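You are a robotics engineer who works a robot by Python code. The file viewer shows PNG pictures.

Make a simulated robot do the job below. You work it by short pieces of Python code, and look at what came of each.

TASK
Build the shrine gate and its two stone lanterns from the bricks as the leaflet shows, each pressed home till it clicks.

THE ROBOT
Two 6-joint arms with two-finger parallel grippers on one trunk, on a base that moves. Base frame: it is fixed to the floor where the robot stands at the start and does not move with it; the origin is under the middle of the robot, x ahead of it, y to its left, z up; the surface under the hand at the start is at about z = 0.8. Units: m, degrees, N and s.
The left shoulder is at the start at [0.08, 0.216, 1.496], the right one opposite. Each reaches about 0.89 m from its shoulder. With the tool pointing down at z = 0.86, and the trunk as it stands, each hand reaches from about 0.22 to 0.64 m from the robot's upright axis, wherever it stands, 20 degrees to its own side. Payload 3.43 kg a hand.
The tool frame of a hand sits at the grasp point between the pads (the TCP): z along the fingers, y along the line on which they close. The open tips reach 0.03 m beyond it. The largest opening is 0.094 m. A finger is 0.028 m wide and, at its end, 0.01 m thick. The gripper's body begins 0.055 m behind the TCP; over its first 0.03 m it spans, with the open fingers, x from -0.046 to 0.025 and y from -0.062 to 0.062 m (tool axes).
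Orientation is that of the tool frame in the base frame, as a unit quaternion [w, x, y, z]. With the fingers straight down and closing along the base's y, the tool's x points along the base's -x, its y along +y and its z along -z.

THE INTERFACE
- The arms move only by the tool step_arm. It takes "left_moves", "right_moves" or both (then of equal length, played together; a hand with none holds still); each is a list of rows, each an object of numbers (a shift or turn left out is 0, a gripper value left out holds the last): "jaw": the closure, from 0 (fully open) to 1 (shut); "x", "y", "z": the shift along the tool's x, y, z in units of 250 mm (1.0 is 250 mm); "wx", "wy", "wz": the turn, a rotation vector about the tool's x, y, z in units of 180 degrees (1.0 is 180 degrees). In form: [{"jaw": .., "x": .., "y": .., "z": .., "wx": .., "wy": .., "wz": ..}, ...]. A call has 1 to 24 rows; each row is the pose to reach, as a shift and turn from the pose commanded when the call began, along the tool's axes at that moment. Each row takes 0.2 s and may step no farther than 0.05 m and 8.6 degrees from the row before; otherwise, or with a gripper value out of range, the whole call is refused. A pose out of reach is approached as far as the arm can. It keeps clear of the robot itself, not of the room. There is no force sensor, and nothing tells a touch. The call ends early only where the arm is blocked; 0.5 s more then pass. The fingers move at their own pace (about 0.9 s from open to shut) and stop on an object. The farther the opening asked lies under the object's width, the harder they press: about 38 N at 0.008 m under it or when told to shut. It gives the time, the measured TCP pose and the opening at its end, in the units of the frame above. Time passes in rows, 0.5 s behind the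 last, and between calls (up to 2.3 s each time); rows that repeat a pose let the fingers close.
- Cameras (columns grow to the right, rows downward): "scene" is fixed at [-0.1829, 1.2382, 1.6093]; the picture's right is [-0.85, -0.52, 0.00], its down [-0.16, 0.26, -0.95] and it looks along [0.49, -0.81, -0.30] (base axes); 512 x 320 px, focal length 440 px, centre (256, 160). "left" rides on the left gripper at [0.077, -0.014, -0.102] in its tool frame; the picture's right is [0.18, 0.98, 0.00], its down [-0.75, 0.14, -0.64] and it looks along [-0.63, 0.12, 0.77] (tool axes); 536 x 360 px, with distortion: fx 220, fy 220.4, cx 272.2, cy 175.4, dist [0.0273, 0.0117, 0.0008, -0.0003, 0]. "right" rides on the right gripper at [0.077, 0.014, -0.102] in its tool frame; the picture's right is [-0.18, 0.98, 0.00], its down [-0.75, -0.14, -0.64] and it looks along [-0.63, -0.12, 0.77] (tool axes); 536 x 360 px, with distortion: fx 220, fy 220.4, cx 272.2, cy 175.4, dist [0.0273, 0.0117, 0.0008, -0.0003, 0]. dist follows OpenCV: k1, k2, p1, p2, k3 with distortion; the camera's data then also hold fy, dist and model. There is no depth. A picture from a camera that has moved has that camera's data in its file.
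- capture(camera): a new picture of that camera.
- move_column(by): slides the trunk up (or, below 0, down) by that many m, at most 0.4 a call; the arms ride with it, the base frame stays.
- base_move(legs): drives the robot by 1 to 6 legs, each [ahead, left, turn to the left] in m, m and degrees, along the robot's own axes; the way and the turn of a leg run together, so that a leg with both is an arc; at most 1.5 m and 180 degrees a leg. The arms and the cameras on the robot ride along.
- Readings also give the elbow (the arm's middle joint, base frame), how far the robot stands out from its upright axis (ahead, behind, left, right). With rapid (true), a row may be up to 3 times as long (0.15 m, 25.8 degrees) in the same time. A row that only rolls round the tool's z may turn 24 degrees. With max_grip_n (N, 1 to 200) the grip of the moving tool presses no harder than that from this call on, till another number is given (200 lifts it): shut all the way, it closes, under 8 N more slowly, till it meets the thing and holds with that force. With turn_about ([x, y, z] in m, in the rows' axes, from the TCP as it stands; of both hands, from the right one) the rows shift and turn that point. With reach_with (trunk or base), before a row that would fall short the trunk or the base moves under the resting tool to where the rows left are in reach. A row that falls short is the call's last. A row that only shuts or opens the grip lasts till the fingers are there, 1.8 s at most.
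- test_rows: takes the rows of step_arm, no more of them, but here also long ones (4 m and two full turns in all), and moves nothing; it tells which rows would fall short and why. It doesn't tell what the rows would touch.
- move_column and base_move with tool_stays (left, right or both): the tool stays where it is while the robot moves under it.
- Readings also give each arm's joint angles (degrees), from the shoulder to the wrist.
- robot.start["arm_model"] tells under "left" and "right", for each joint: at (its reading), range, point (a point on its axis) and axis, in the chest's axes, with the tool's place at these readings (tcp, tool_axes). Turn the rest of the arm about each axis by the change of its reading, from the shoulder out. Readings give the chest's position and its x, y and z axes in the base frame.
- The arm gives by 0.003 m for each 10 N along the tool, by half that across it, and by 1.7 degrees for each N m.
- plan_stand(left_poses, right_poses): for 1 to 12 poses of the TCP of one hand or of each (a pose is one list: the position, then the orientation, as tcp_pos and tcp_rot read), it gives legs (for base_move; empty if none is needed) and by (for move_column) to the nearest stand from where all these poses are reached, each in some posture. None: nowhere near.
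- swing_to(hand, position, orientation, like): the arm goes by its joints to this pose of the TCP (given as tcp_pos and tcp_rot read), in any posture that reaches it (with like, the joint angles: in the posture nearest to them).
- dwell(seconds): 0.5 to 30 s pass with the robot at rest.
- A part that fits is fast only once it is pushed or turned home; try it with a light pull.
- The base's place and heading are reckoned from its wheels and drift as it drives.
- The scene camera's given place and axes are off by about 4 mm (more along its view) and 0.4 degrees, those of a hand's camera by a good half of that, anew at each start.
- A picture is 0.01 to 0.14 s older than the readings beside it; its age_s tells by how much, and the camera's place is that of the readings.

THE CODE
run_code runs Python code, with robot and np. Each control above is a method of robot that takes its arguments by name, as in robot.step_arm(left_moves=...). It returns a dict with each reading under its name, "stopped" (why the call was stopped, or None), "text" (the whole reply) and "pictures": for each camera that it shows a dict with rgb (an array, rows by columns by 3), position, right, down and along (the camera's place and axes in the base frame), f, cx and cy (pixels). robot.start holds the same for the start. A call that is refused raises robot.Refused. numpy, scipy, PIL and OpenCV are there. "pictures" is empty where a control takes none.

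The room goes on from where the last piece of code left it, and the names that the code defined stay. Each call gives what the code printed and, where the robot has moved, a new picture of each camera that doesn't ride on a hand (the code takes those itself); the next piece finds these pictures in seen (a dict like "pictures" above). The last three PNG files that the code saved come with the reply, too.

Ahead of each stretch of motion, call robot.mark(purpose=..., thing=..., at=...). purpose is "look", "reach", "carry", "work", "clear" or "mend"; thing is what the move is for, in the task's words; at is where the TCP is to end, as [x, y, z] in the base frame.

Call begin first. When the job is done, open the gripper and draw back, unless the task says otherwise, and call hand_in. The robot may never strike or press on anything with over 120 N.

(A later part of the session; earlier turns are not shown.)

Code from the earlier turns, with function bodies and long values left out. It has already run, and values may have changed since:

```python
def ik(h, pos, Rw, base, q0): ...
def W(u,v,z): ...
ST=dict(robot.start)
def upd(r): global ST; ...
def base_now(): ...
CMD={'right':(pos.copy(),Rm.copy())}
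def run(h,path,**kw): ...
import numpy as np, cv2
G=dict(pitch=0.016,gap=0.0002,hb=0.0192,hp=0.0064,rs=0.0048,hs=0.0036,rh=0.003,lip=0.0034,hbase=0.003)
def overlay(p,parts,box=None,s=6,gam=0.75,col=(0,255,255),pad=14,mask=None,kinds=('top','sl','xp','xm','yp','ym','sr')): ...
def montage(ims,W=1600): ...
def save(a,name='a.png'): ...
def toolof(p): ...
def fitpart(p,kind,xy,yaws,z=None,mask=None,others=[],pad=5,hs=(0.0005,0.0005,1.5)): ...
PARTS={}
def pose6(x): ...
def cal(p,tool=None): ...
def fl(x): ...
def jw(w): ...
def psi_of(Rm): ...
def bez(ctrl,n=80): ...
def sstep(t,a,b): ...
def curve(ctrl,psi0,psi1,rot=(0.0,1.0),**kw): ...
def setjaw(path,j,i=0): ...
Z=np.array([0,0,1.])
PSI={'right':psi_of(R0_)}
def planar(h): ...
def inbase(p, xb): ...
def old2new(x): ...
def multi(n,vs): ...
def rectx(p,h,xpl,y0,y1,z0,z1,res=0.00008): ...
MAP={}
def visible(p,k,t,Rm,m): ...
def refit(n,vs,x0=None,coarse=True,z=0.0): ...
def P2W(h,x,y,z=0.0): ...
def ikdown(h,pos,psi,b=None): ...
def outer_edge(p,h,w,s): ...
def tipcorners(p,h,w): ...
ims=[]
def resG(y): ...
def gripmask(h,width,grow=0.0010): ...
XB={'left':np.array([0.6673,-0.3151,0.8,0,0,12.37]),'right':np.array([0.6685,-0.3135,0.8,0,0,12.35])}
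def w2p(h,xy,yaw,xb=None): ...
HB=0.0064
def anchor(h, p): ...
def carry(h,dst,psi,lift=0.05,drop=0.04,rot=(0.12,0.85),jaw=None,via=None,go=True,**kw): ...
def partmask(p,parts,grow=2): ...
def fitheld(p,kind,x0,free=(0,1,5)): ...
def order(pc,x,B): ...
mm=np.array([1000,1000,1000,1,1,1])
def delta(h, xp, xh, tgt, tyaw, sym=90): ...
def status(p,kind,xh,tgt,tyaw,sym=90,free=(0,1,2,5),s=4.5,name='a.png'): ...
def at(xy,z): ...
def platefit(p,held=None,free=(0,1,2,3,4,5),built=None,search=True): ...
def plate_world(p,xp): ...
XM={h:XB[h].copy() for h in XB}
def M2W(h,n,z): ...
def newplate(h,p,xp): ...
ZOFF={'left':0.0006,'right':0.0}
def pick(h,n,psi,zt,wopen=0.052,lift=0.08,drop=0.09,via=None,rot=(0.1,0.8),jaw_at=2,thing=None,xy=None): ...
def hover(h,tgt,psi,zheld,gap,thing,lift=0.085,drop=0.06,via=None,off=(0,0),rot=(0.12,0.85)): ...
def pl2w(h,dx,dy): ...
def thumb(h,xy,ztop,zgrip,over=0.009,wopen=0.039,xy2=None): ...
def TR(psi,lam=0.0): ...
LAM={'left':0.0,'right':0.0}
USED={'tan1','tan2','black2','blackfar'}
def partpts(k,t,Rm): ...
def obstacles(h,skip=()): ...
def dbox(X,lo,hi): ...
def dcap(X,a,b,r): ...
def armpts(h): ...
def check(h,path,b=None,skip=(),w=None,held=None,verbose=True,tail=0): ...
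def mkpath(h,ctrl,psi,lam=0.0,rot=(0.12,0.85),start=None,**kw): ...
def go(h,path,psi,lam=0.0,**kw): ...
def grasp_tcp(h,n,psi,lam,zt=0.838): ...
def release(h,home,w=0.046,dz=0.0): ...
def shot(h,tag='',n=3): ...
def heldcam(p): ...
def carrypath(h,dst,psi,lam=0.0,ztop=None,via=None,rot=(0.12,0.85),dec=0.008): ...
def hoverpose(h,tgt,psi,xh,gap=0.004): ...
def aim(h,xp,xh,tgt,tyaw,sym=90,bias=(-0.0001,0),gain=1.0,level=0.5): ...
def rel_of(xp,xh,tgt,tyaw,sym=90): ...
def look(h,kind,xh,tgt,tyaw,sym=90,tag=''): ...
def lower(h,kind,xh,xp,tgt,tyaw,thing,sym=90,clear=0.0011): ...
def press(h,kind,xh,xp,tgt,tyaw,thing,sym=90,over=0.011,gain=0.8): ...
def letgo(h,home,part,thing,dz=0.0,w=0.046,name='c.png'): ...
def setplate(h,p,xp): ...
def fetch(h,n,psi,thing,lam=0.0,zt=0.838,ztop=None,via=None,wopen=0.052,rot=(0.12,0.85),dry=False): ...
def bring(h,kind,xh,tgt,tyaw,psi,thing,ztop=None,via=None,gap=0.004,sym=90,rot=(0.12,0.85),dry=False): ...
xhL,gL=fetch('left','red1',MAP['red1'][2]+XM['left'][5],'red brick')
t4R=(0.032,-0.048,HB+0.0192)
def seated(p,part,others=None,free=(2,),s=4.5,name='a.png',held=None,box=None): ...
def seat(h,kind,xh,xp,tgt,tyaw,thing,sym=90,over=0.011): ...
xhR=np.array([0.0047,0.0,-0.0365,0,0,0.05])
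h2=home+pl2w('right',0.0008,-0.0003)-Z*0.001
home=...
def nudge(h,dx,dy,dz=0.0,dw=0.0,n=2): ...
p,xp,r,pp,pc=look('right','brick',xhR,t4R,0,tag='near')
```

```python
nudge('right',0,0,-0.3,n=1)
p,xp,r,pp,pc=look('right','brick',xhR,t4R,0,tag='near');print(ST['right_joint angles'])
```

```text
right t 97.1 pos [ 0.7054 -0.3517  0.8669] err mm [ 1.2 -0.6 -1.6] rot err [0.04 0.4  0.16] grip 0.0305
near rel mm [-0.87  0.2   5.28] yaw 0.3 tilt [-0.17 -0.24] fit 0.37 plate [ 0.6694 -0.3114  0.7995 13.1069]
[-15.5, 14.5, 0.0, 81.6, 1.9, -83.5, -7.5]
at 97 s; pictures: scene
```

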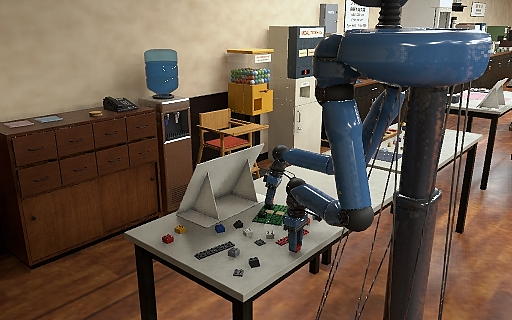

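```python
nudge('right',0.55,-0.05,0,n=1)
p,xp,r,pp,pc=look('right','brick',xhR,t4R,0,tag='near');print(ST['right_joint angles'])
```

```text
right t 97.6 pos [ 0.7058 -0.3516  0.866 ] err mm [ 1.1 -0.6 -2.5] rot err [0.04 0.4  0.16] grip 0.0305
near rel mm [-0.78  0.16  3.83] yaw 0.3 tilt [-0.2  -0.35] fit 0.38 plate [ 0.6674 -0.3118  0.8004 13.2556]
[-15.4, 14.5, 0.0, 81.3, 1.9, -83.2, -7.6]
at 98 s; pictures: scene
```

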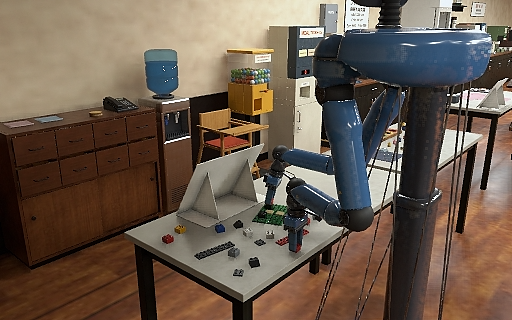

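```python
nudge('right',0.7,-0.05,-0.5,n=2)
p,xp,r,pp,pc=look('right','brick',xhR,t4R,0,tag='near');print(ST['right_joint angles'])
```

```text
right t 98.1 pos [ 0.7066 -0.3508  0.8648] err mm [ 1.2  0.1 -3.2] rot err [0.04 0.4  0.16] grip 0.0305
near rel mm [0.24 0.36 3.67] yaw 0.28 tilt [-0.18 -0.35] fit 0.38 plate [ 0.6679 -0.31    0.7996 13.2305]
[-15.5, 14.7, 0.0, 81.0, 1.9, -83.1, -7.5]
at 98 s; pictures: scene
```

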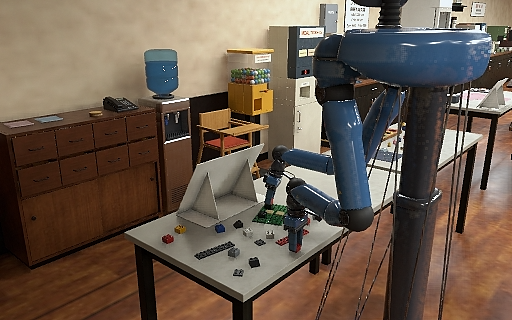

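```python
def push(h,kind,xh,r,tgt,tyaw,thing,sym=90,over=0.011,corr=(0,0),dz=0.0):
    home=CMD[h][0]-Z*(r[2]/1000+dz)+pl2w(h,corr[0]/1000,corr[1]/1000);ps=PSI[h]
    robot.mark(purpose='work',thing=thing,at=fl(home))
    zs=[z for z in(0.003,0.0,-over*0.45,-over) if z<r[2]/1000+dz-0.0008]
    go(h,[(home+Z*z,TR(ps,LAM[h]),None) for z in zs],ps,LAM[h])
    p,xp,r,pp,pc=look(h,kind,xh,tgt,tyaw,sym,'pressed')
    save(overlay(pc,pp[1:]+[(kind,*pose6(xh))],box=(100,10,450,220),s=4))
    return home,p,xp,r
home,p,xp,r=push('right','brick',xhR,r,t4R,0,'red brick',corr=(0,-0.1),dz=0.0005)
```

```text
right t 99.4 pos [ 0.7056 -0.351   0.8618] err mm [ 0.1 -0.   9. ] rot err [ 0.21 -0.04  0.16] grip 0.0305
pressed rel mm [ 0.48 -0.14 -0.4 ] yaw 0.17 tilt [-0.16 -0.03] fit 0.39 plate [ 0.6675 -0.3104  0.7998 13.3812]
at 99 s; pictures: scene, a.png
```

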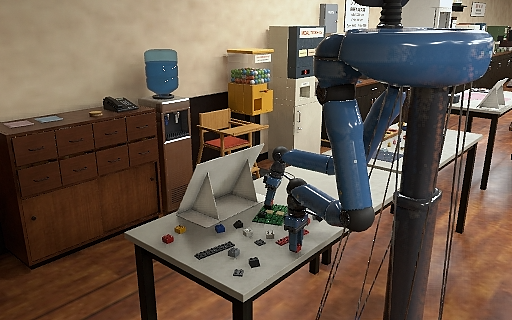

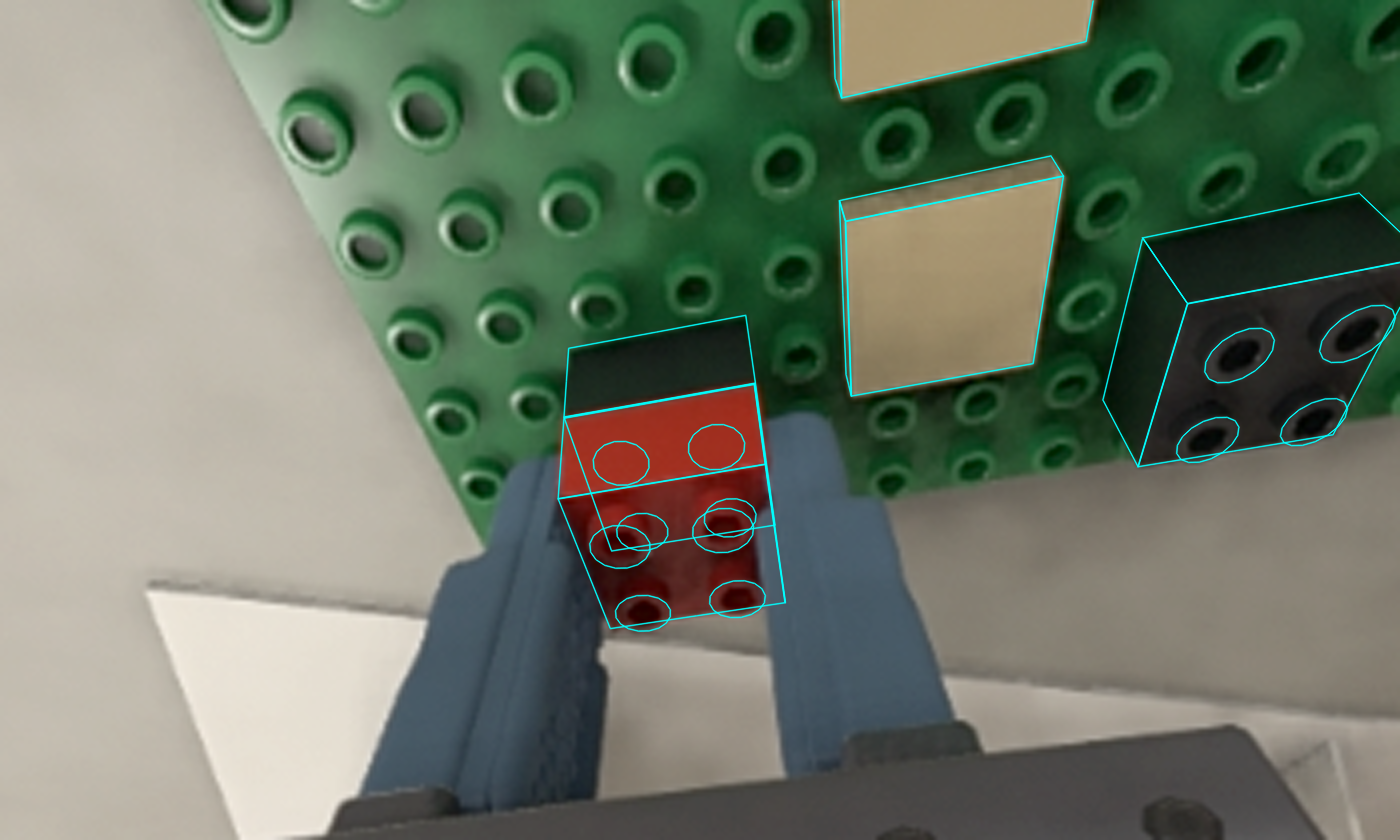

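```python
red4R=('brick',np.array(t4R),np.eye(3))
letgo('right',home,red4R,'red brick',dz=-0.0003)
DROP=0.178
def above(h,n,psi,dz,thing,via=None,ztop=None,wopen=0.052,dry=False):
    tg=grasp_tcp(h,n,psi,0);dst=tg+Z*dz;p0=CMD[h][0]
    ctrl=[p0,p0+Z*0.06,p0+Z*0.08]+(via or [])+[dst]
    path=setjaw(mkpath(h,ctrl,psi,0.0,(0.15,0.9),dec=0.012),jw(wopen),2)
    ok=check(h,path,skip=(n,))
    if dry: return
    assert ok
    robot.mark(purpose='reach',thing=thing,at=fl(tg));go(h,path,psi,0.0)
    return shot(h,'above '+n)
ps5=MAP['red5'][2]+XM['right'][5]-90
above('right','red5',ps5,DROP,'red brick',via=[W(0.76,-0.46,0.99)],dry=True)
above('right','red5',ps5+90,DROP,'red brick',via=[W(0.76,-0.46,0.99)],dry=True)
```

```text
right t 100.5 pos [ 0.7064 -0.3517  0.8617] err mm [ 0.9 -0.7 -1.8] rot err [0.2  0.07 0.16] grip 0.0455
seated brick height over home mm 0.04 fit 0.44 | tcp in plate [ 27.4 -47.8  61.7] 0.39
plate [ 0.668  -0.3111 13.1881]
rows 12 q4 min 35.0 q6 max 108.3 q7 20.0 | near: [(('finger', 'built'), 8, 0), (('body', 'stand'), 21, 6), (('finger', 'stand'), 55, 7), (('body', 'built'), 85, 0), (('body', 'red3'), 127, 0)]
rows 11 q4 min 35.0 q6 max 109.0 q7 -70.0 | near: [(('finger', 'built'), 9, 0), (('body', 'stand'), 35, 4), (('finger', 'stand'), 69, 0), (('body', 'built'), 85, 0), (('body', 'red3'), 127, 0)]
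at 101 s; pictures: scene, c.png
```

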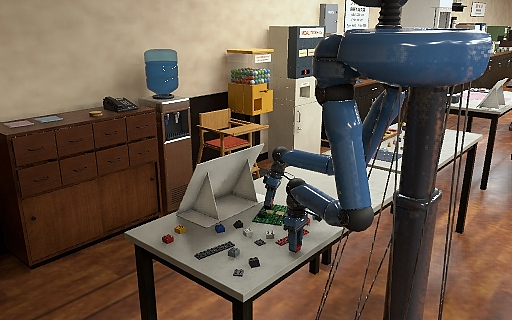

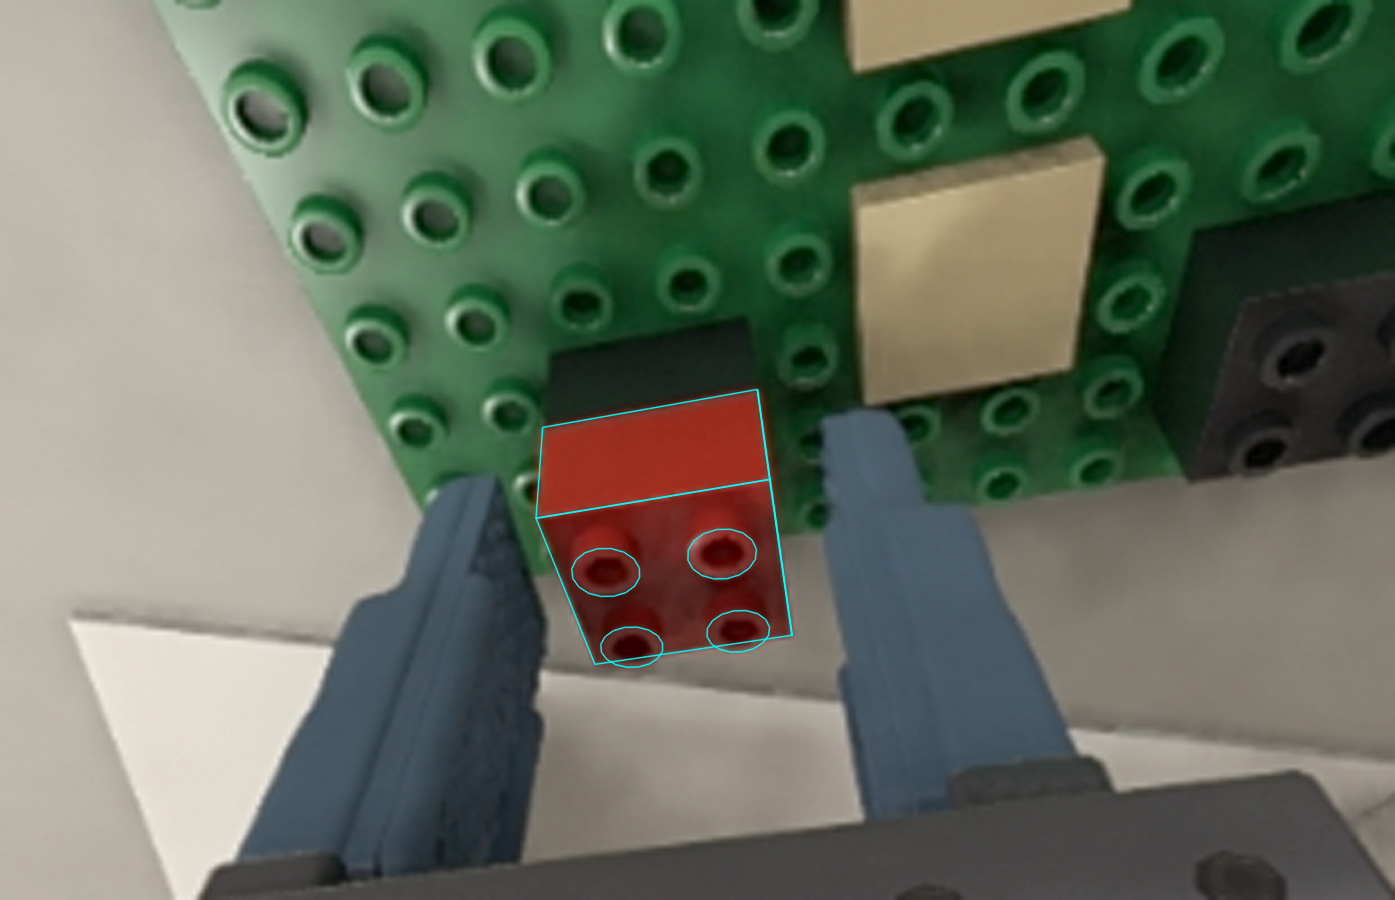

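```python
aR=above('right','red5',ps5+90,DROP,'red brick',via=[W(0.72,-0.50,0.97),W(0.82,-0.50,1.01)])
def touch(h,kind,xh,xp,tgt,tyaw,thing,sym=90,zt=0.0034,gain=0.75):
    home,ps=aim(h,xp,xh,tgt,tyaw,sym,gain=gain);z0=(CMD[h][0]-home)[2]
    robot.mark(purpose='carry',thing=thing,at=fl(home))
    zs=[max(z0-0.0015,0.0062),0.005,zt]
    go(h,[(home+Z*z,TR(ps,LAM[h]),None) for z in zs],ps,LAM[h])
    p,xp,r,pp,pc=look(h,kind,xh,tgt,tyaw,sym,'touch')
    return home,p,xp,r
t4L=(0.032,0.048,HB+0.0192)
p,xp,r=bring('left','brick',xhL,t4L,0,XB['left'][5],'red brick',ztop=0.94)
print(fitheld(p,'brick',xhL,(0,1,2,5))[0]*mm,xhL*mm)
```

```text
rows 12 q4 min 35.0 q6 max 110.1 q7 -70.0 | near: [(('finger', 'built'), 8, 0), (('body', 'stand'), 54, 11), (('finger', 'stand'), 69, 0), (('body', 'built'), 85, 0), (('finger', 'red3'), 125, 4)]
right t 103.3 pos [ 0.831  -0.6062  1.0142] err mm [ 0.3 -1.1 -4. ] rot err [0.21 0.36 0.11] grip 0.0517
rows 12 q4 min 74.0 q6 max 112.3 q7 48.0 | near: [(('held', 'built'), 24, 9), (('finger', 'built'), 34, 9), (('held', 'redbeam'), 38, 0), (('finger', 'redbeam'), 41, 0), (('held', 'white2'), 68, 4)]
left t 106.2 pos [ 0.6881 -0.2558  0.8734] err mm [ 1.   1.4 -1. ] rot err [-0.03  0.23  0.09] grip 0.0304
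hover rel mm [ 0.13 -0.04  7.76] yaw -0.04 tilt [-0.15 -0.06] fit 0.44 plate [ 0.6691 -0.3111  0.8011 13.3909]
held now [  0.6139  -0.2237 -39.8279   0.       0.       0.1549] 0.48
[  0.3274  -0.266  -39.2552   0.       0.       0.0924] [  0.6716  -0.2792 -39.8279   0.       0.       0.0484]
at 106 s; pictures: scene, a.png
```

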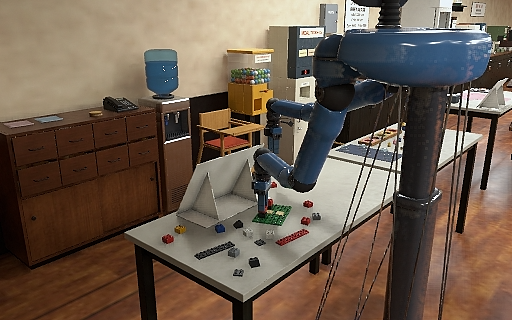

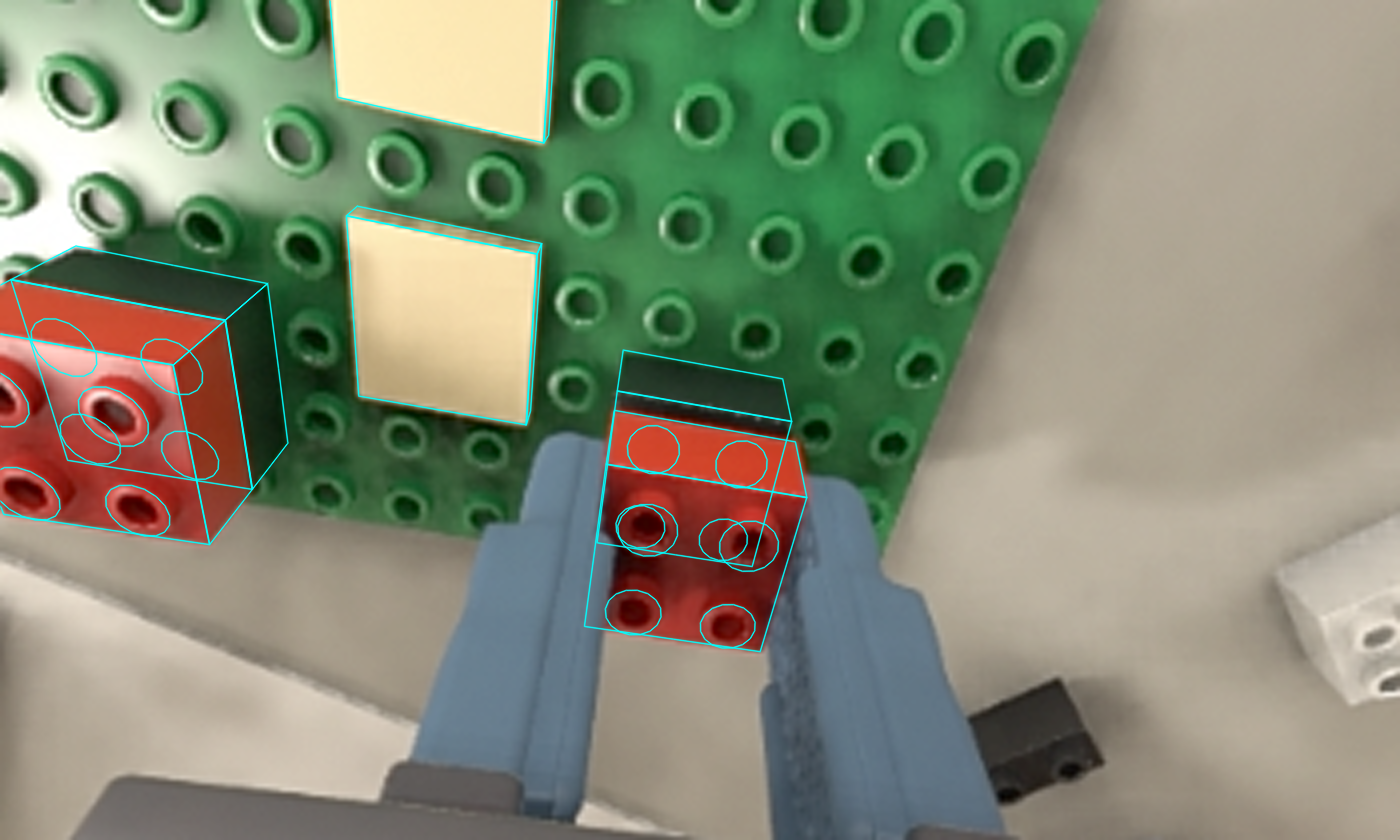

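```python
BX=0.35
aim.__defaults__=(90,(-BX/1000,0),1.0,0.6)
def setdown(h,kind,xh,xp,tgt,tyaw,thing,sym=90,over=0.011,tol=0.55):
    home,p,xp,r=touch(h,kind,xh,xp,tgt,tyaw,thing,sym)
    for k in range(3):
        e=r[:2]-[BX,0];y=rel_of(xp,xh,tgt,tyaw,sym)[1]
        if np.linalg.norm(e)<tol and abs(y)<1.2: break
        if k==2: print('NOT PRESSED');return None,p,xp,r
        dz=-0.4 if r[2]>4.3 else 0.0
        nudge(h,*(-0.75*e),dz,dw=-y*0.7 if abs(y)>0.7 else 0)
        p,xp,r,pp,pc=look(h,kind,xh,tgt,tyaw,sym,'slid')
    return push(h,kind,xh,r,tgt,tyaw,thing,sym,over,corr=-0.4*e,dz=0.0003)
xhL=np.array([0.00033,-0.00027,-0.03925,0,0,0.1])
home,p,xp,r=setdown('left','brick',xhL,xp,t4L,0,'red brick')
```

```text
shift mm [ 0.4018  0.1179 -8.3374] turn -0.01 tilt [-0.15 -0.06]
left t 107.0 pos [ 0.6883 -0.2569  0.8696] err mm [0.8 0.2 0.1] rot err [-0.01  0.11  0.1 ] grip 0.0304
touch rel mm [-0.48 -0.99  4.49] yaw 0.01 tilt [-0.22 -0.14] fit 0.44 plate [ 0.6681 -0.3096  0.8006 13.3854]
left t 107.6 pos [ 0.6882 -0.2557  0.8685] err mm [ 0.2  0.5 -0.6] rot err [-0.03  0.23  0.1 ] grip 0.0304
slid rel mm [0.38 0.28 4.18] yaw 0.03 tilt [-0.15  0.  ] fit 0.44 plate [ 0.6679 -0.3109  0.7994 13.3949]
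left t 108.8 pos [ 0.6883 -0.2555  0.8647] err mm [ 0.3  0.8 11.1] rot err [0.  0.  0.1] grip 0.0304
pressed rel mm [ 0.46 -0.11 -0.28] yaw -0.04 tilt [-0.19  0.07] fit 0.44 plate [ 0.6671 -0.3124  0.8011 13.4251]
at 109 s; pictures: scene, a.png
```

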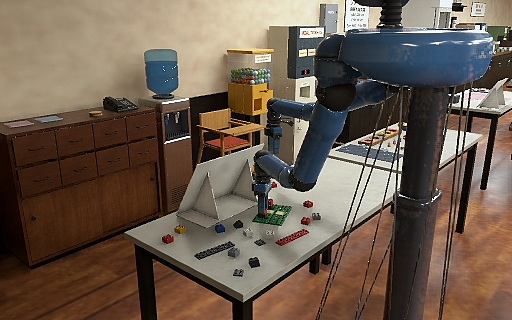

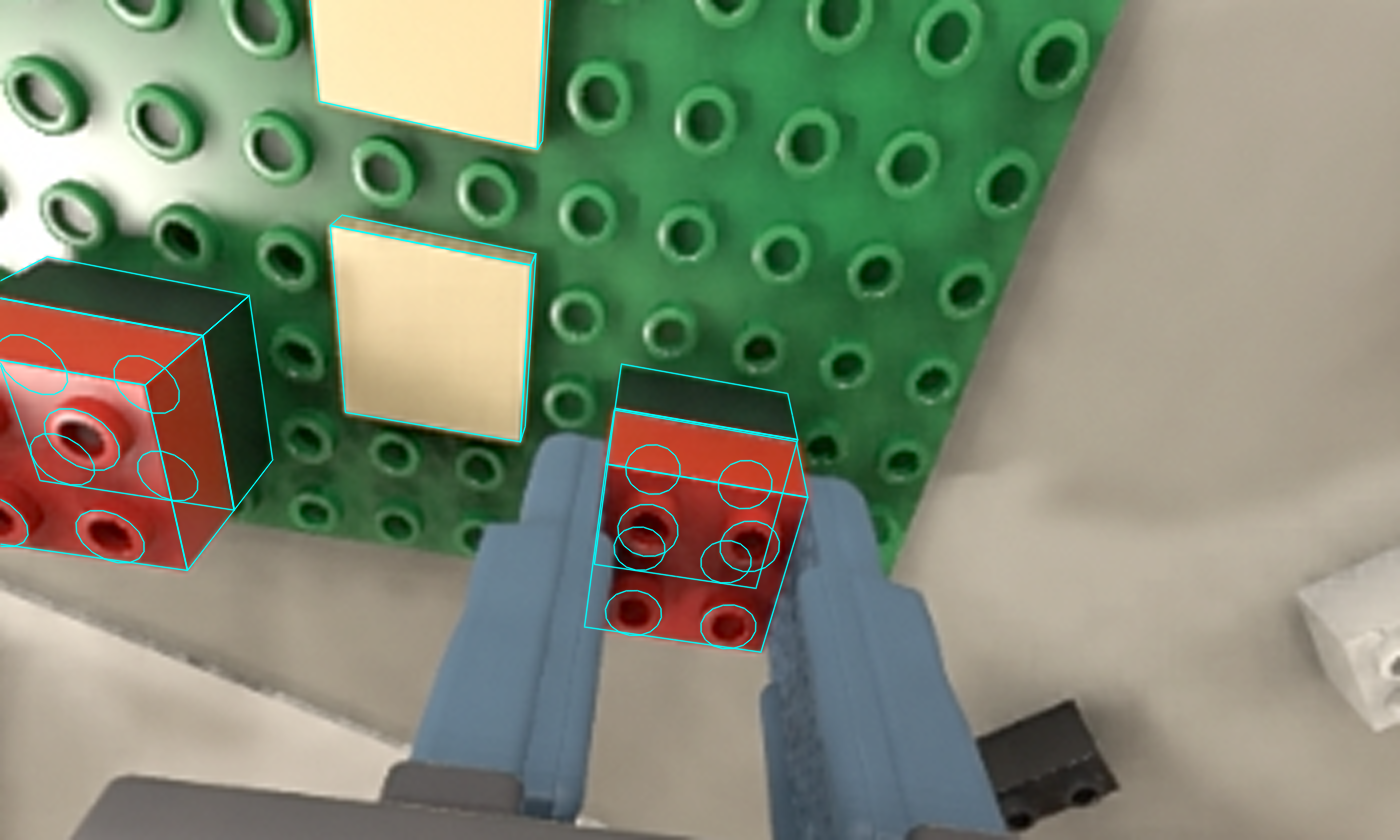

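```python
red4L=('brick',np.array(t4L),np.eye(3))
letgo('left',home,red4L,'red brick',dz=-0.0003)
psf=MAP['redfar'][2]+XM['left'][5]
aL=above('left','redfar',psf,DROP,'red brick',via=[W(0.70,0.10,0.97),W(0.76,0.27,1.01)])
ims=[];FIX={}
for h,p,n in(('right',aR,'red5'),('left',aL,'redfar')):
    q=cal(p);c=M2W(h,n,0.8);x,sc,pt=fitpart(q,'brick',c[:2],[MAP[n][2]+XM[h][5]],z=0.8,mask=gripmask(h,p['w']))
    t,Rm=toolof(p);print(h,'brick',x,round(sc,2),'map',c,'tool',t,ST[h+'_tcp_pos'],'cmd',CMD[h][0],'psi',psi_of(Rm),PSI[h]);FIX[h]=(x[:2]-t[:2],x[2]-psi_of(Rm))
    ims.append(overlay(q,[pt],box=(130,0,410,220),s=2.8))
print(FIX);save(montage(ims,1700))
```

```text
left t 109.9 pos [ 0.6887 -0.2556  0.8642] err mm [ 0.7  0.7 -0.1] rot err [-0.01  0.11  0.1 ] grip 0.0462
seated brick height over home mm 0.37 fit 0.47 | tcp in plate [31.8 48.6 64.1] 0.45
plate [ 0.6681 -0.3118 13.4094]
rows 14 q4 min 53.0 q6 max 114.9 q7 -19.0 | near: [(('finger', 'built'), 8, 0), (('body', 'stand'), 73, 8), (('finger', 'slope2'), 84, 0), (('body', 'built'), 87, 0), (('finger', 'white1'), 98, 3)]
Traceback (most recent call last):
  File "code64", line 5, in <module>
    aL=above('left','redfar',psf,DROP,'red brick',via=[W(0.70,0.10,0.97),W(0.76,0.27,1.01)])
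  File "code61", line 11, in above
    assert ok
           ^^
AssertionError
at 110 s; pictures: scene, c.png
```

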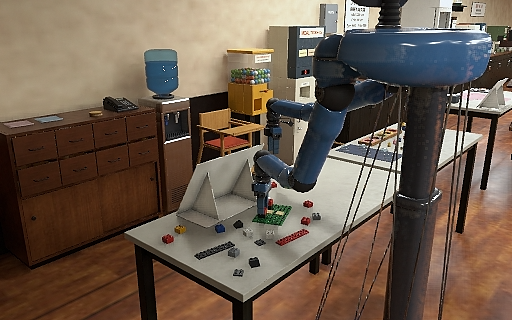

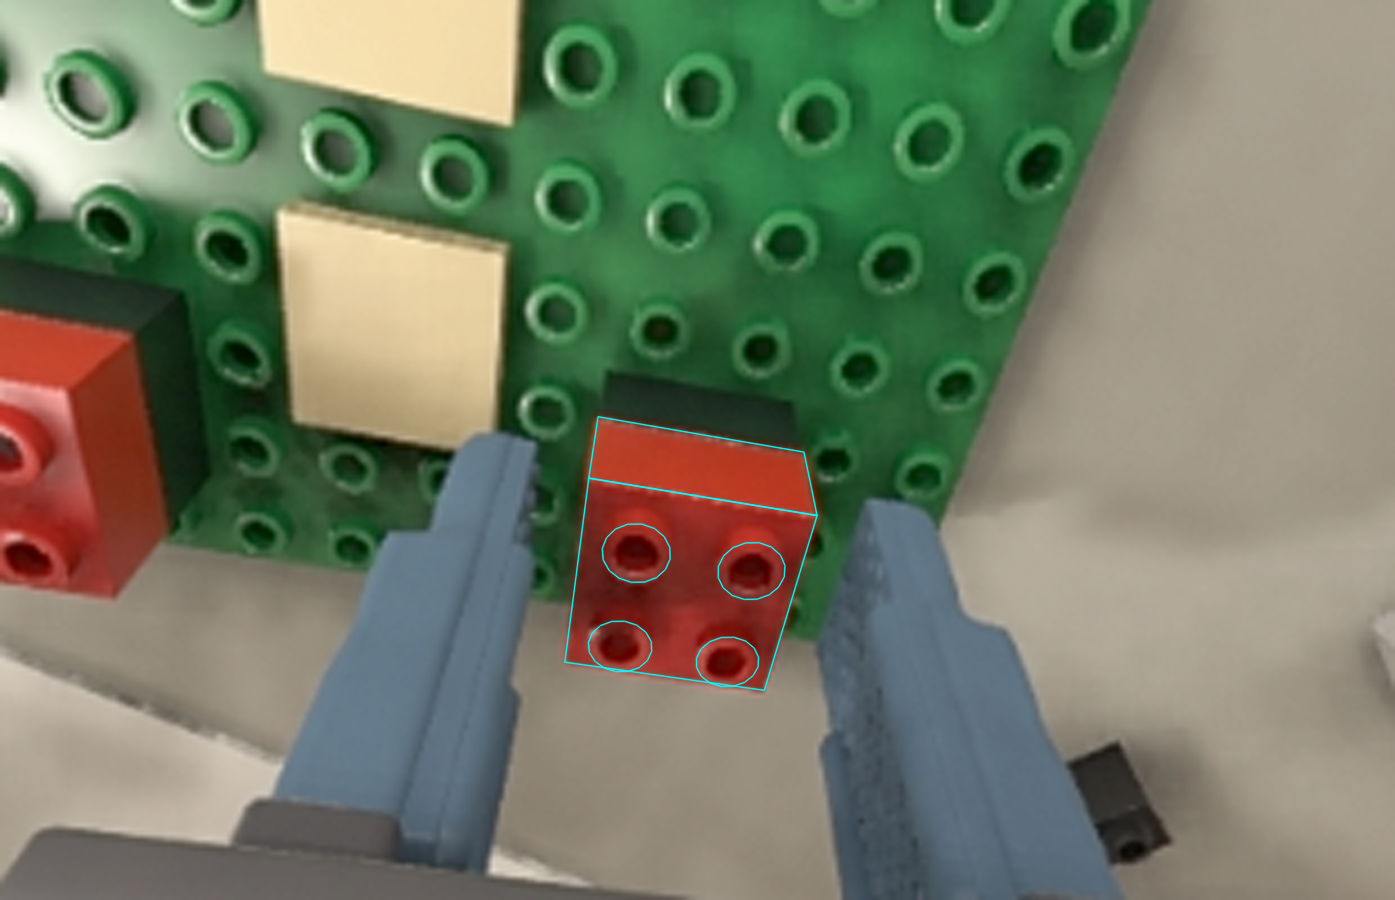

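```python
aL=above('left','redfar',psf,DROP,'red brick',via=[W(0.72,0.12,0.92),W(0.79,0.27,0.97)])
ims=[];FIX={}
for h,p,n in(('right',aR,'red5'),('left',aL,'redfar')):
    q=cal(p);c=M2W(h,n,0.8);x,sc,pt=fitpart(q,'brick',c[:2],[MAP[n][2]+XM[h][5]],z=0.8,mask=gripmask(h,p['w']))
    t,Rm=toolof(p);print(h,'brick',x,round(sc,2),'map',c,'tool',t,ST[h+'_tcp_pos'],'cmd',CMD[h][0],'psi',psi_of(Rm),PSI[h]);FIX[h]=(x[:2]-t[:2],x[2]-psi_of(Rm))
    ims.append(overlay(q,[pt],box=(130,0,410,220),s=2.8))
print(FIX);save(montage(ims,1700))
```

```text
rows 14 q4 min 53.0 q6 max 108.8 q7 -19.0 | near: [(('finger', 'built'), 8, 0), (('body', 'stand'), 58, 8), (('finger', 'slope2'), 76, 2), (('finger', 'white1'), 85, 3), (('body', 'built'), 87, 0)]
left t 113.1 pos [0.8943 0.1102 1.018 ] err mm [0.1 0.7 1.4] rot err [ 0.11 -0.01 -0.17] grip 0.0521
right brick [ 0.8311 -0.6072 53.6026] 0.3 map [ 0.8307 -0.6051  0.8   ] tool [ 0.8315 -0.606   1.015 ] [0.8331, -0.6055, 1.0139] cmd [ 0.8307 -0.6051  1.0182] psi 52.38654767792873 52.35038219650667
left brick [  0.8928   0.1091 -11.0916] 0.25 map [0.8942 0.1095 0.8   ] tool [0.8925 0.1087 1.0188] [0.8943, 0.1102, 1.018] cmd [0.8942 0.1095 1.0166] psi -10.631904995989194 -10.49408670481831
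{'right': (array([-0.0004, -0.0013]), np.float64(1.216023707403366)), 'left': (array([0.0002, 0.0004]), np.float64(-0.4597014201850662))}
at 113 s; pictures: scene, a.png
```

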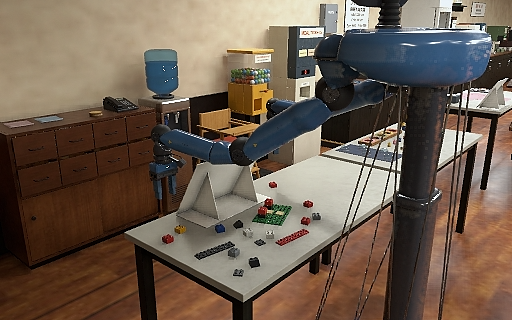

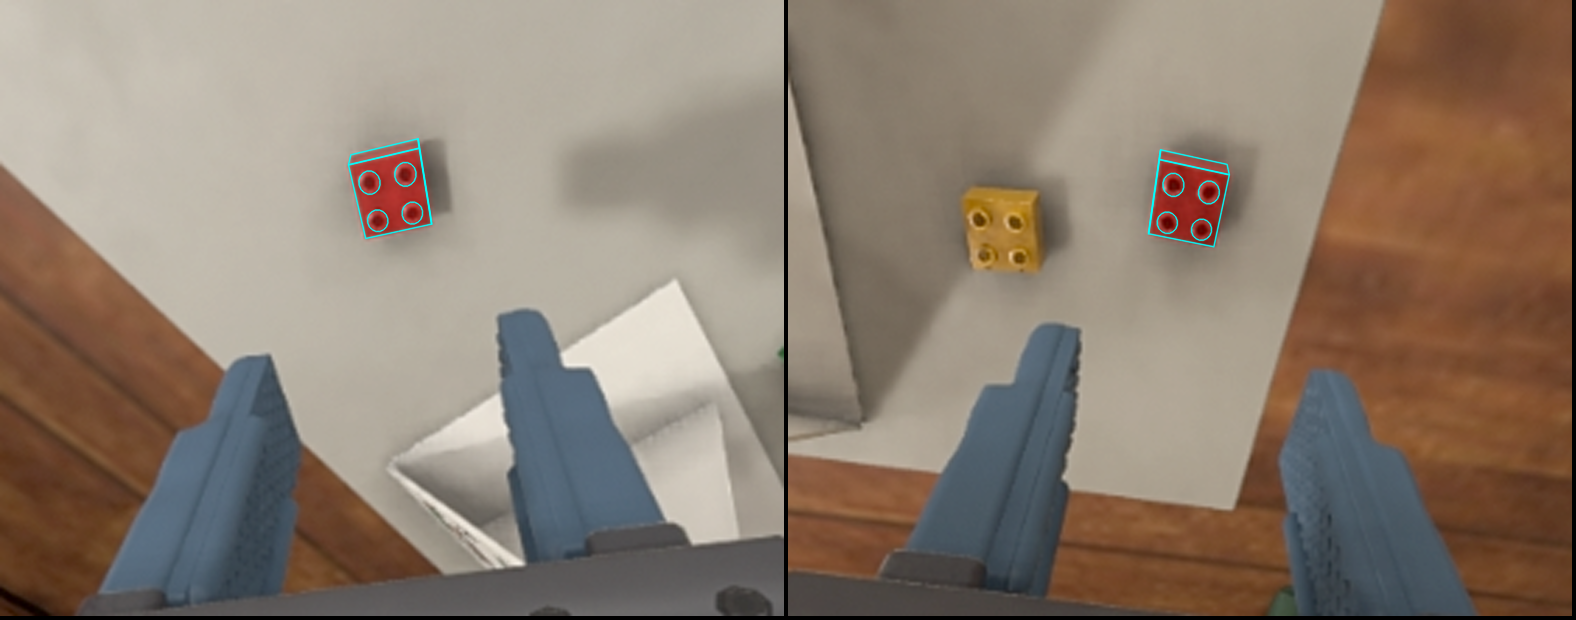

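```python
def column(by):
    r=upd(robot.move_column(by=by))
    for h in CMD: CMD[h]=(CMD[h][0]+Z*by,CMD[h][1])
    print('column',ST['chest position'],ST['left_tcp_pos'],ST['right_tcp_pos'])
robot.mark(purpose='reach',thing='red bricks',at=fl(CMD['right'][0]-Z*DROP))
column(-DROP)
r=upd(robot.step_arm(left_moves=[dict(jaw=1.0)],right_moves=[dict(jaw=1.0)]));print(ST['left_grip_width'],ST['right_grip_width'],ST['left_tcp_pos'],ST['right_tcp_pos'])
USED|={'red5','redfar'}
gL=shot('left','grip');gR=shot('right','grip');XH={};ims=[]
for h,p in(('left',gL),('right',gR)):
    zr=(toolof(p)[0][2]+ST[h+'_tcp_pos'][2])/2-0.8
    x,sc,pt=fitheld(p,'brick',[0,0,-zr,0,0,0],(0,1,2,5));print(h,x*mm,sc,zr);XH[h]=x;ims.append(overlay(heldcam(p),[pt],s=5,pad=25))
save(montage(ims))
assert all(0.027<ST[h+'_grip_width']<0.034 for h in XH)
robot.mark(purpose='carry',thing='red bricks',at=fl(CMD['right'][0]+Z*DROP))
column(DROP)
```

```text
column [0.1748, -0.1825, 1.2329] [0.8944, 0.1092, 0.8397] [0.8323, -0.6053, 0.8386]
0.0306 0.0303 [0.8943, 0.1085, 0.8403] [0.8327, -0.607, 0.8376]
left [  2.2086  -0.1826 -41.1825   0.       0.       0.0981] 0.42002525894394077 0.04000631788088138
right [ -0.3246  -0.0515 -37.4328   0.       0.      -0.326 ] 0.3906506924641686 0.03739684978735636
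column [0.176, -0.1821, 1.4098] [0.8938, 0.1089, 1.0178] [0.8336, -0.6057, 1.0127]
at 120 s; pictures: scene, a.png
```

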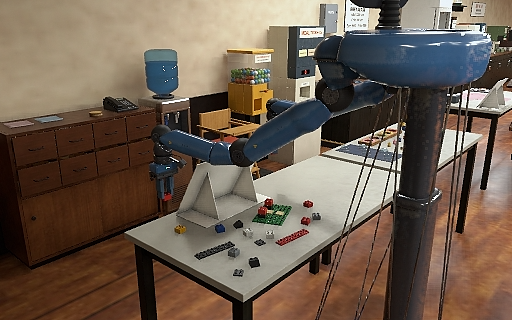

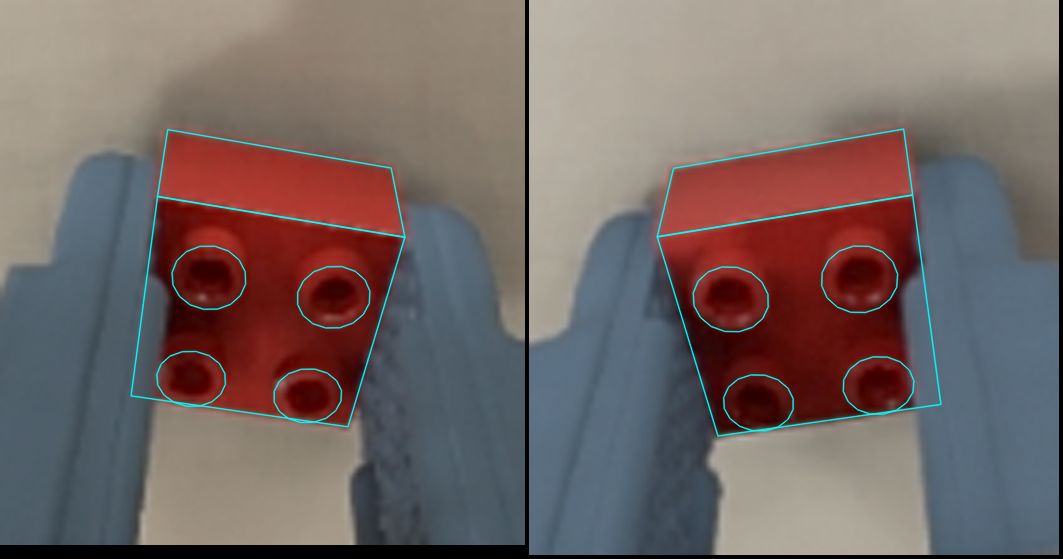

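```python
def bring(h,kind,xh,tgt,tyaw,psi,thing,ztop=None,via=None,gap=0.004,sym=90,rot=(0.12,0.85),dry=False,ctrl=None):
    lam=LAM[h];dst=hoverpose(h,tgt,psi,xh,gap)
    path=carrypath(h,dst,psi,lam,ztop=ztop,via=via,rot=rot) if ctrl is None else mkpath(h,[CMD[h][0]]+ctrl+[dst+Z*0.05,dst],psi,lam,rot,dec=0.008)
    ok=check(h,path,held=(0.08 if kind=='beam' else 0.016,-xh[2]),tail=2)
    if dry: return path
    assert ok
    robot.mark(purpose='carry',thing=thing,at=fl(dst-Z*(gap+G['hs'])))
    go(h,path,psi,lam)
    p=shot(h,'hover');x,sc,pt=fitheld(p,kind,xh,(0,1,2,5));print('held over plate',x*mm,round(sc,2),'before',xh*mm)
    xp,sc,pp,pc,m=platefit(p,pt);r,y=rel_of(xp,x,tgt,tyaw,sym)
    print('hover rel mm',r.round(2),'yaw',round(y,2),'tilt',xp[3:5].round(2),'fit',round(sc,2),'plate',plate_world(p,xp)[[0,1,2,5]])
    save(overlay(pc,pp[1:]+[pt],box=(100,10,450,220),s=4))
    return p,xp,r,x
t5L=(0.032,0.048,HB+2*0.0192);t5R=(0.032,-0.048,HB+2*0.0192)
p,xp,r,xh=bring('left','brick',XH['left'],t5L,0,XB['left'][5],'red brick',ctrl=[W(0.78,0.27,0.97),W(0.72,0.10,0.93)],rot=(0.05,0.8))
assert np.linalg.norm(r[:2])<4 and abs(xh[2]-XH['left'][2])<0.002
home,p,xp,r=setdown('left','brick',xh,xp,t5L,0,'red brick')
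```

```text
rows 14 q4 min 59.0 q6 max 110.1 q7 48.0 | near: [(('held', 'built'), 22, 11), (('finger', 'built'), 33, 11), (('body', 'stand'), 59, 3), (('held', 'slope2'), 68, 8), (('finger', 'slope2'), 79, 8)]
left t 123.5 pos [ 0.6863 -0.2591  0.8976] err mm [ 0.4 -1.1  2.6] rot err [0.23 0.03 0.03] grip 0.0306
held over plate [  2.0345  -0.1151 -40.6936   0.       0.       0.0267] 0.52 before [  2.2086  -0.1826 -41.1825   0.       0.       0.0981]
hover rel mm [-0.19 -0.82 11.63] yaw 0.1 tilt [-0.51  0.18] fit 0.42 plate [ 0.6686 -0.3112  0.7999 13.4389]
  shift mm [  0.2526   0.6929 -11.6336] turn -0.08 tilt [-0.51  0.18]
left t 124.3 pos [ 0.6859 -0.2564  0.8885] err mm [-0.3  1.   1.8] rot err [0.34 0.04 0.11] grip 0.0306
touch rel mm [-0.33  0.84  3.55] yaw 0.08 tilt [-0.48  0.09] fit 0.43 plate [ 0.6678 -0.3115  0.8009 13.5033]
left t 124.7 pos [ 0.6859 -0.257   0.8889] err mm [-0.9  0.8  2.2] rot err [ 0.24 -0.09  0.22] grip 0.0306
slid rel mm [0.1  0.1  3.64] yaw 0.12 tilt [-0.51  0.12] fit 0.43 plate [ 0.6676 -0.3129  0.8009 13.4238]
left t 126.0 pos [ 0.6867 -0.2587  0.8845] err mm [-0.2 -0.8 12.7] rot err [ 0.15 -0.33  0.22] grip 0.0306
pressed rel mm [ 0.95 -0.07 -0.77] yaw -0.04 tilt [-0.53  0.33] fit 0.44 plate [ 0.666  -0.3132  0.8006 13.6142]
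at 126 s; pictures: scene, a.png
```

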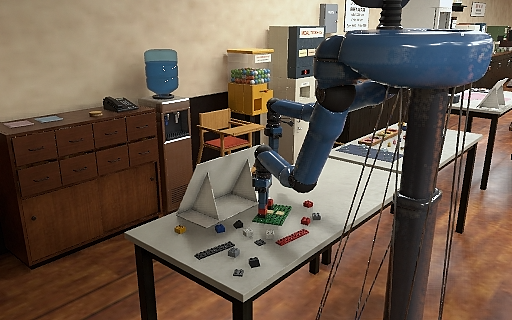

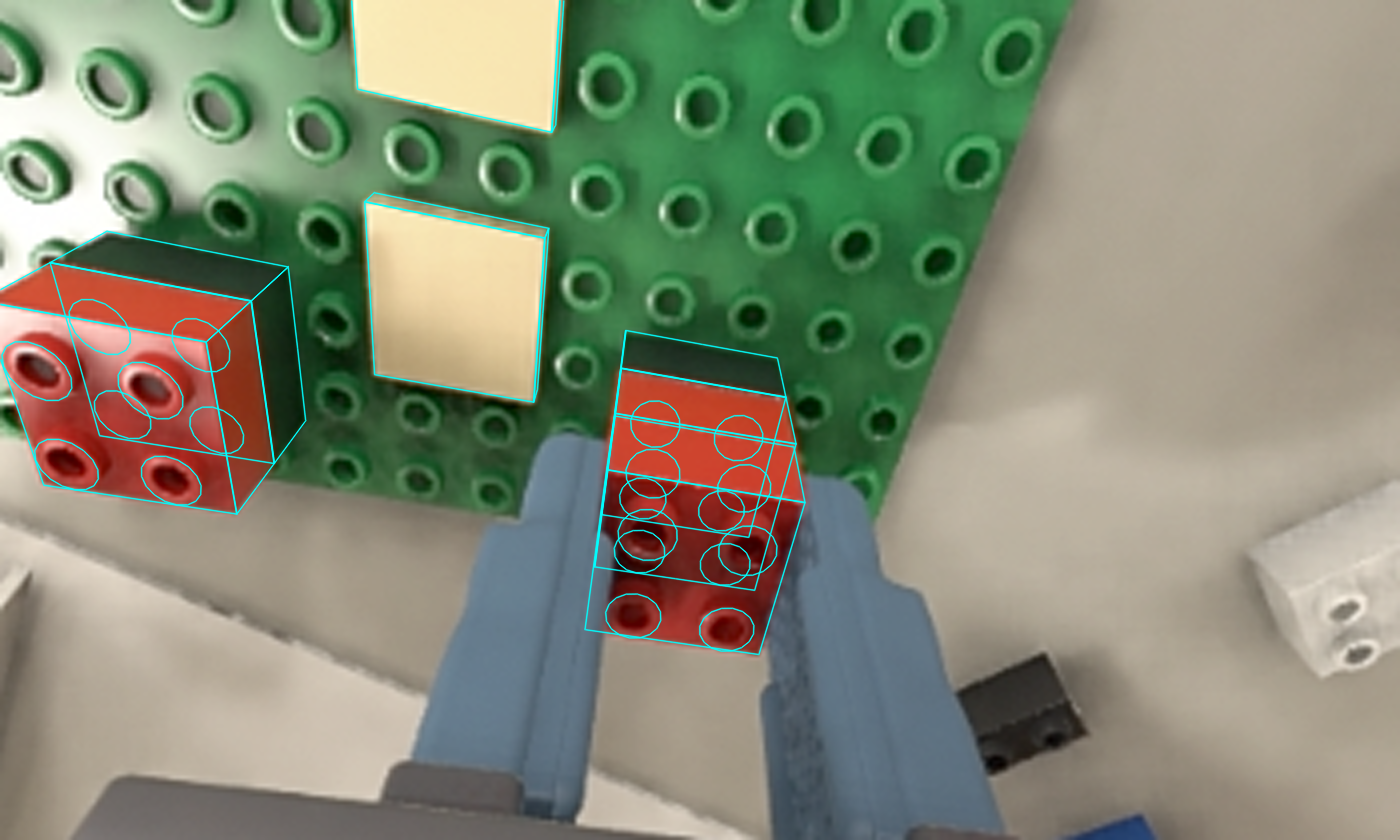

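```python
red5L=('brick',np.array(t5L),np.eye(3))
letgo('left',home,red5L,'red brick',dz=-0.0006)
ZOFF['left']=-0.0017
def fetch(h,n,psi,thing,lam=0.0,zt=0.838,ztop=None,via=None,wopen=0.052,rot=(0.12,0.85),dry=False,ctrl=None):
    tg=grasp_tcp(h,n,psi,lam,zt)
    path=carrypath(h,tg,psi,lam,ztop=ztop or max(CMD[h][0][2]+0.05,0.93),via=via,rot=rot) if ctrl is None else mkpath(h,[CMD[h][0]]+ctrl+[tg+Z*0.05,tg],psi,lam,rot,dec=0.008)
    path=setjaw(path,jw(wopen),2)+[(tg,TR(psi,lam),1.0)]
    ok=check(h,path,skip=(n,))
    if dry: return path
    assert ok
    robot.mark(purpose='reach',thing=thing,at=fl(tg))
    go(h,path,psi,lam);USED.add(n)
    p=shot(h,'grip '+n);k=PARTS[n]['kind'];zr=(toolof(p)[0][2]+ST[h+'_tcp_pos'][2])/2-0.8
    assert 0.027<ST[h+'_grip_width']<0.034
    yw=(MAP[n][2]+XM[h][5]-psi+45)//90*90
    x,sc,pt=fitheld(p,k,[0.025*np.sin(np.radians(lam)),0,-zr,0,0,yw],(0,1,2,5));print('held free',x*mm,round(sc,2),'z by readings',round(zr*1000,2))
    save(overlay(heldcam(p),[pt],s=4,pad=25),'b.png');ZR[h]=zr
    return x,p
ZR={}
XH['left'],gL=fetch('left','redbeam',MAP['redbeam'][2]+XM['left'][5]+90,'long red plate',zt=0.8316,ztop=0.945)
ZOFF['right']=0.003
p,xp,r,xh=bring('right','brick',XH['right'],t5R,0,XB['right'][5],'red brick',ctrl=[W(0.82,-0.50,1.01),W(0.72,-0.46,0.97)],rot=(0.1,0.85))
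assert np.linalg.norm(r[:2])<4 and abs(xh[2]-XH['right'][2])<0.002
home,p,xp,r=setdown('right','brick',xh,xp,t5R,0,'red brick')
```

```text
left t 127.2 pos [ 0.6873 -0.257   0.8828] err mm [0.4 0.9 0.6] rot err [-0.04  0.34  0.34] grip 0.0462
seated brick height over home mm 0.71 fit 0.44 | tcp in plate [31.  48.3 83.2] 0.44
plate [ 0.6683 -0.3121 13.5984]
rows 14 q4 min 80.0 q6 max 111.5 q7 114.0 | near: [(('finger', 'built'), 8, 0), (('finger', 'white2'), 33, 13), (('body', 'white2'), 61, 12), (('body', 'built'), 86, 0), (('finger', 'slope2'), 94, 0)]
left t 131.2 pos [ 0.4959 -0.1648  0.8315] err mm [-0.1 -1.5  1.6] rot err [ 0.16 -0.02  0.08] grip 0.0307
held free [  0.3226  -0.2458 -32.9872   0.       0.     -90.325 ] 0.33 z by readings 31.96
rows 12 q4 min 45.0 q6 max 112.1 q7 -7.0 | near: [(('held', 'built'), 26, 9), (('finger', 'built'), 33, 9), (('body', 'stand'), 55, 7), (('held', 'stand'), 82, 9), (('finger', 'stand'), 82, 9)]
right t 134.0 pos [ 0.7107 -0.352   0.8892] err mm [-0.6 -1.2 -4.4] rot err [-0.04  0.34  0.23] grip 0.0303
held over plate [ -0.7376  -0.0273 -36.6574   0.       0.      -0.0074] 0.59 before [ -0.3246  -0.0515 -37.4328   0.       0.      -0.326 ]
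hover rel mm [-0.87 -1.48  8.24] yaw 0.12 tilt [0. 0.] fit 0.29 plate [ 0.6694 -0.3109  0.7991 13.7112]
  shift mm [ 0.6369  1.2898 -8.2371] turn -0.09 tilt [0. 0.]
right t 134.8 pos [ 0.7122 -0.3505  0.8842] err mm [ 0.3 -1.  -4.6] rot err [-0.15  0.33 -0.13] grip 0.0303
touch rel mm [0.79 0.11 3.09] yaw -0.33 tilt [-0.05 -0.08] fit 0.3 plate [ 0.6687 -0.312   0.8002 13.622 ]
right t 135.7 pos [ 0.7124 -0.3503  0.8839] err mm [ 0.7 -0.7  9.5] rot err [-0.24  0.09 -0.24] grip 0.0303
pressed rel mm [1.03 0.19 2.92] yaw -0.45 tilt [0.05 0.04] fit 0.3 plate [ 0.6691 -0.3107  0.8004 13.6288]
at 136 s; pictures: scene, c.png, b.png, a.png
```

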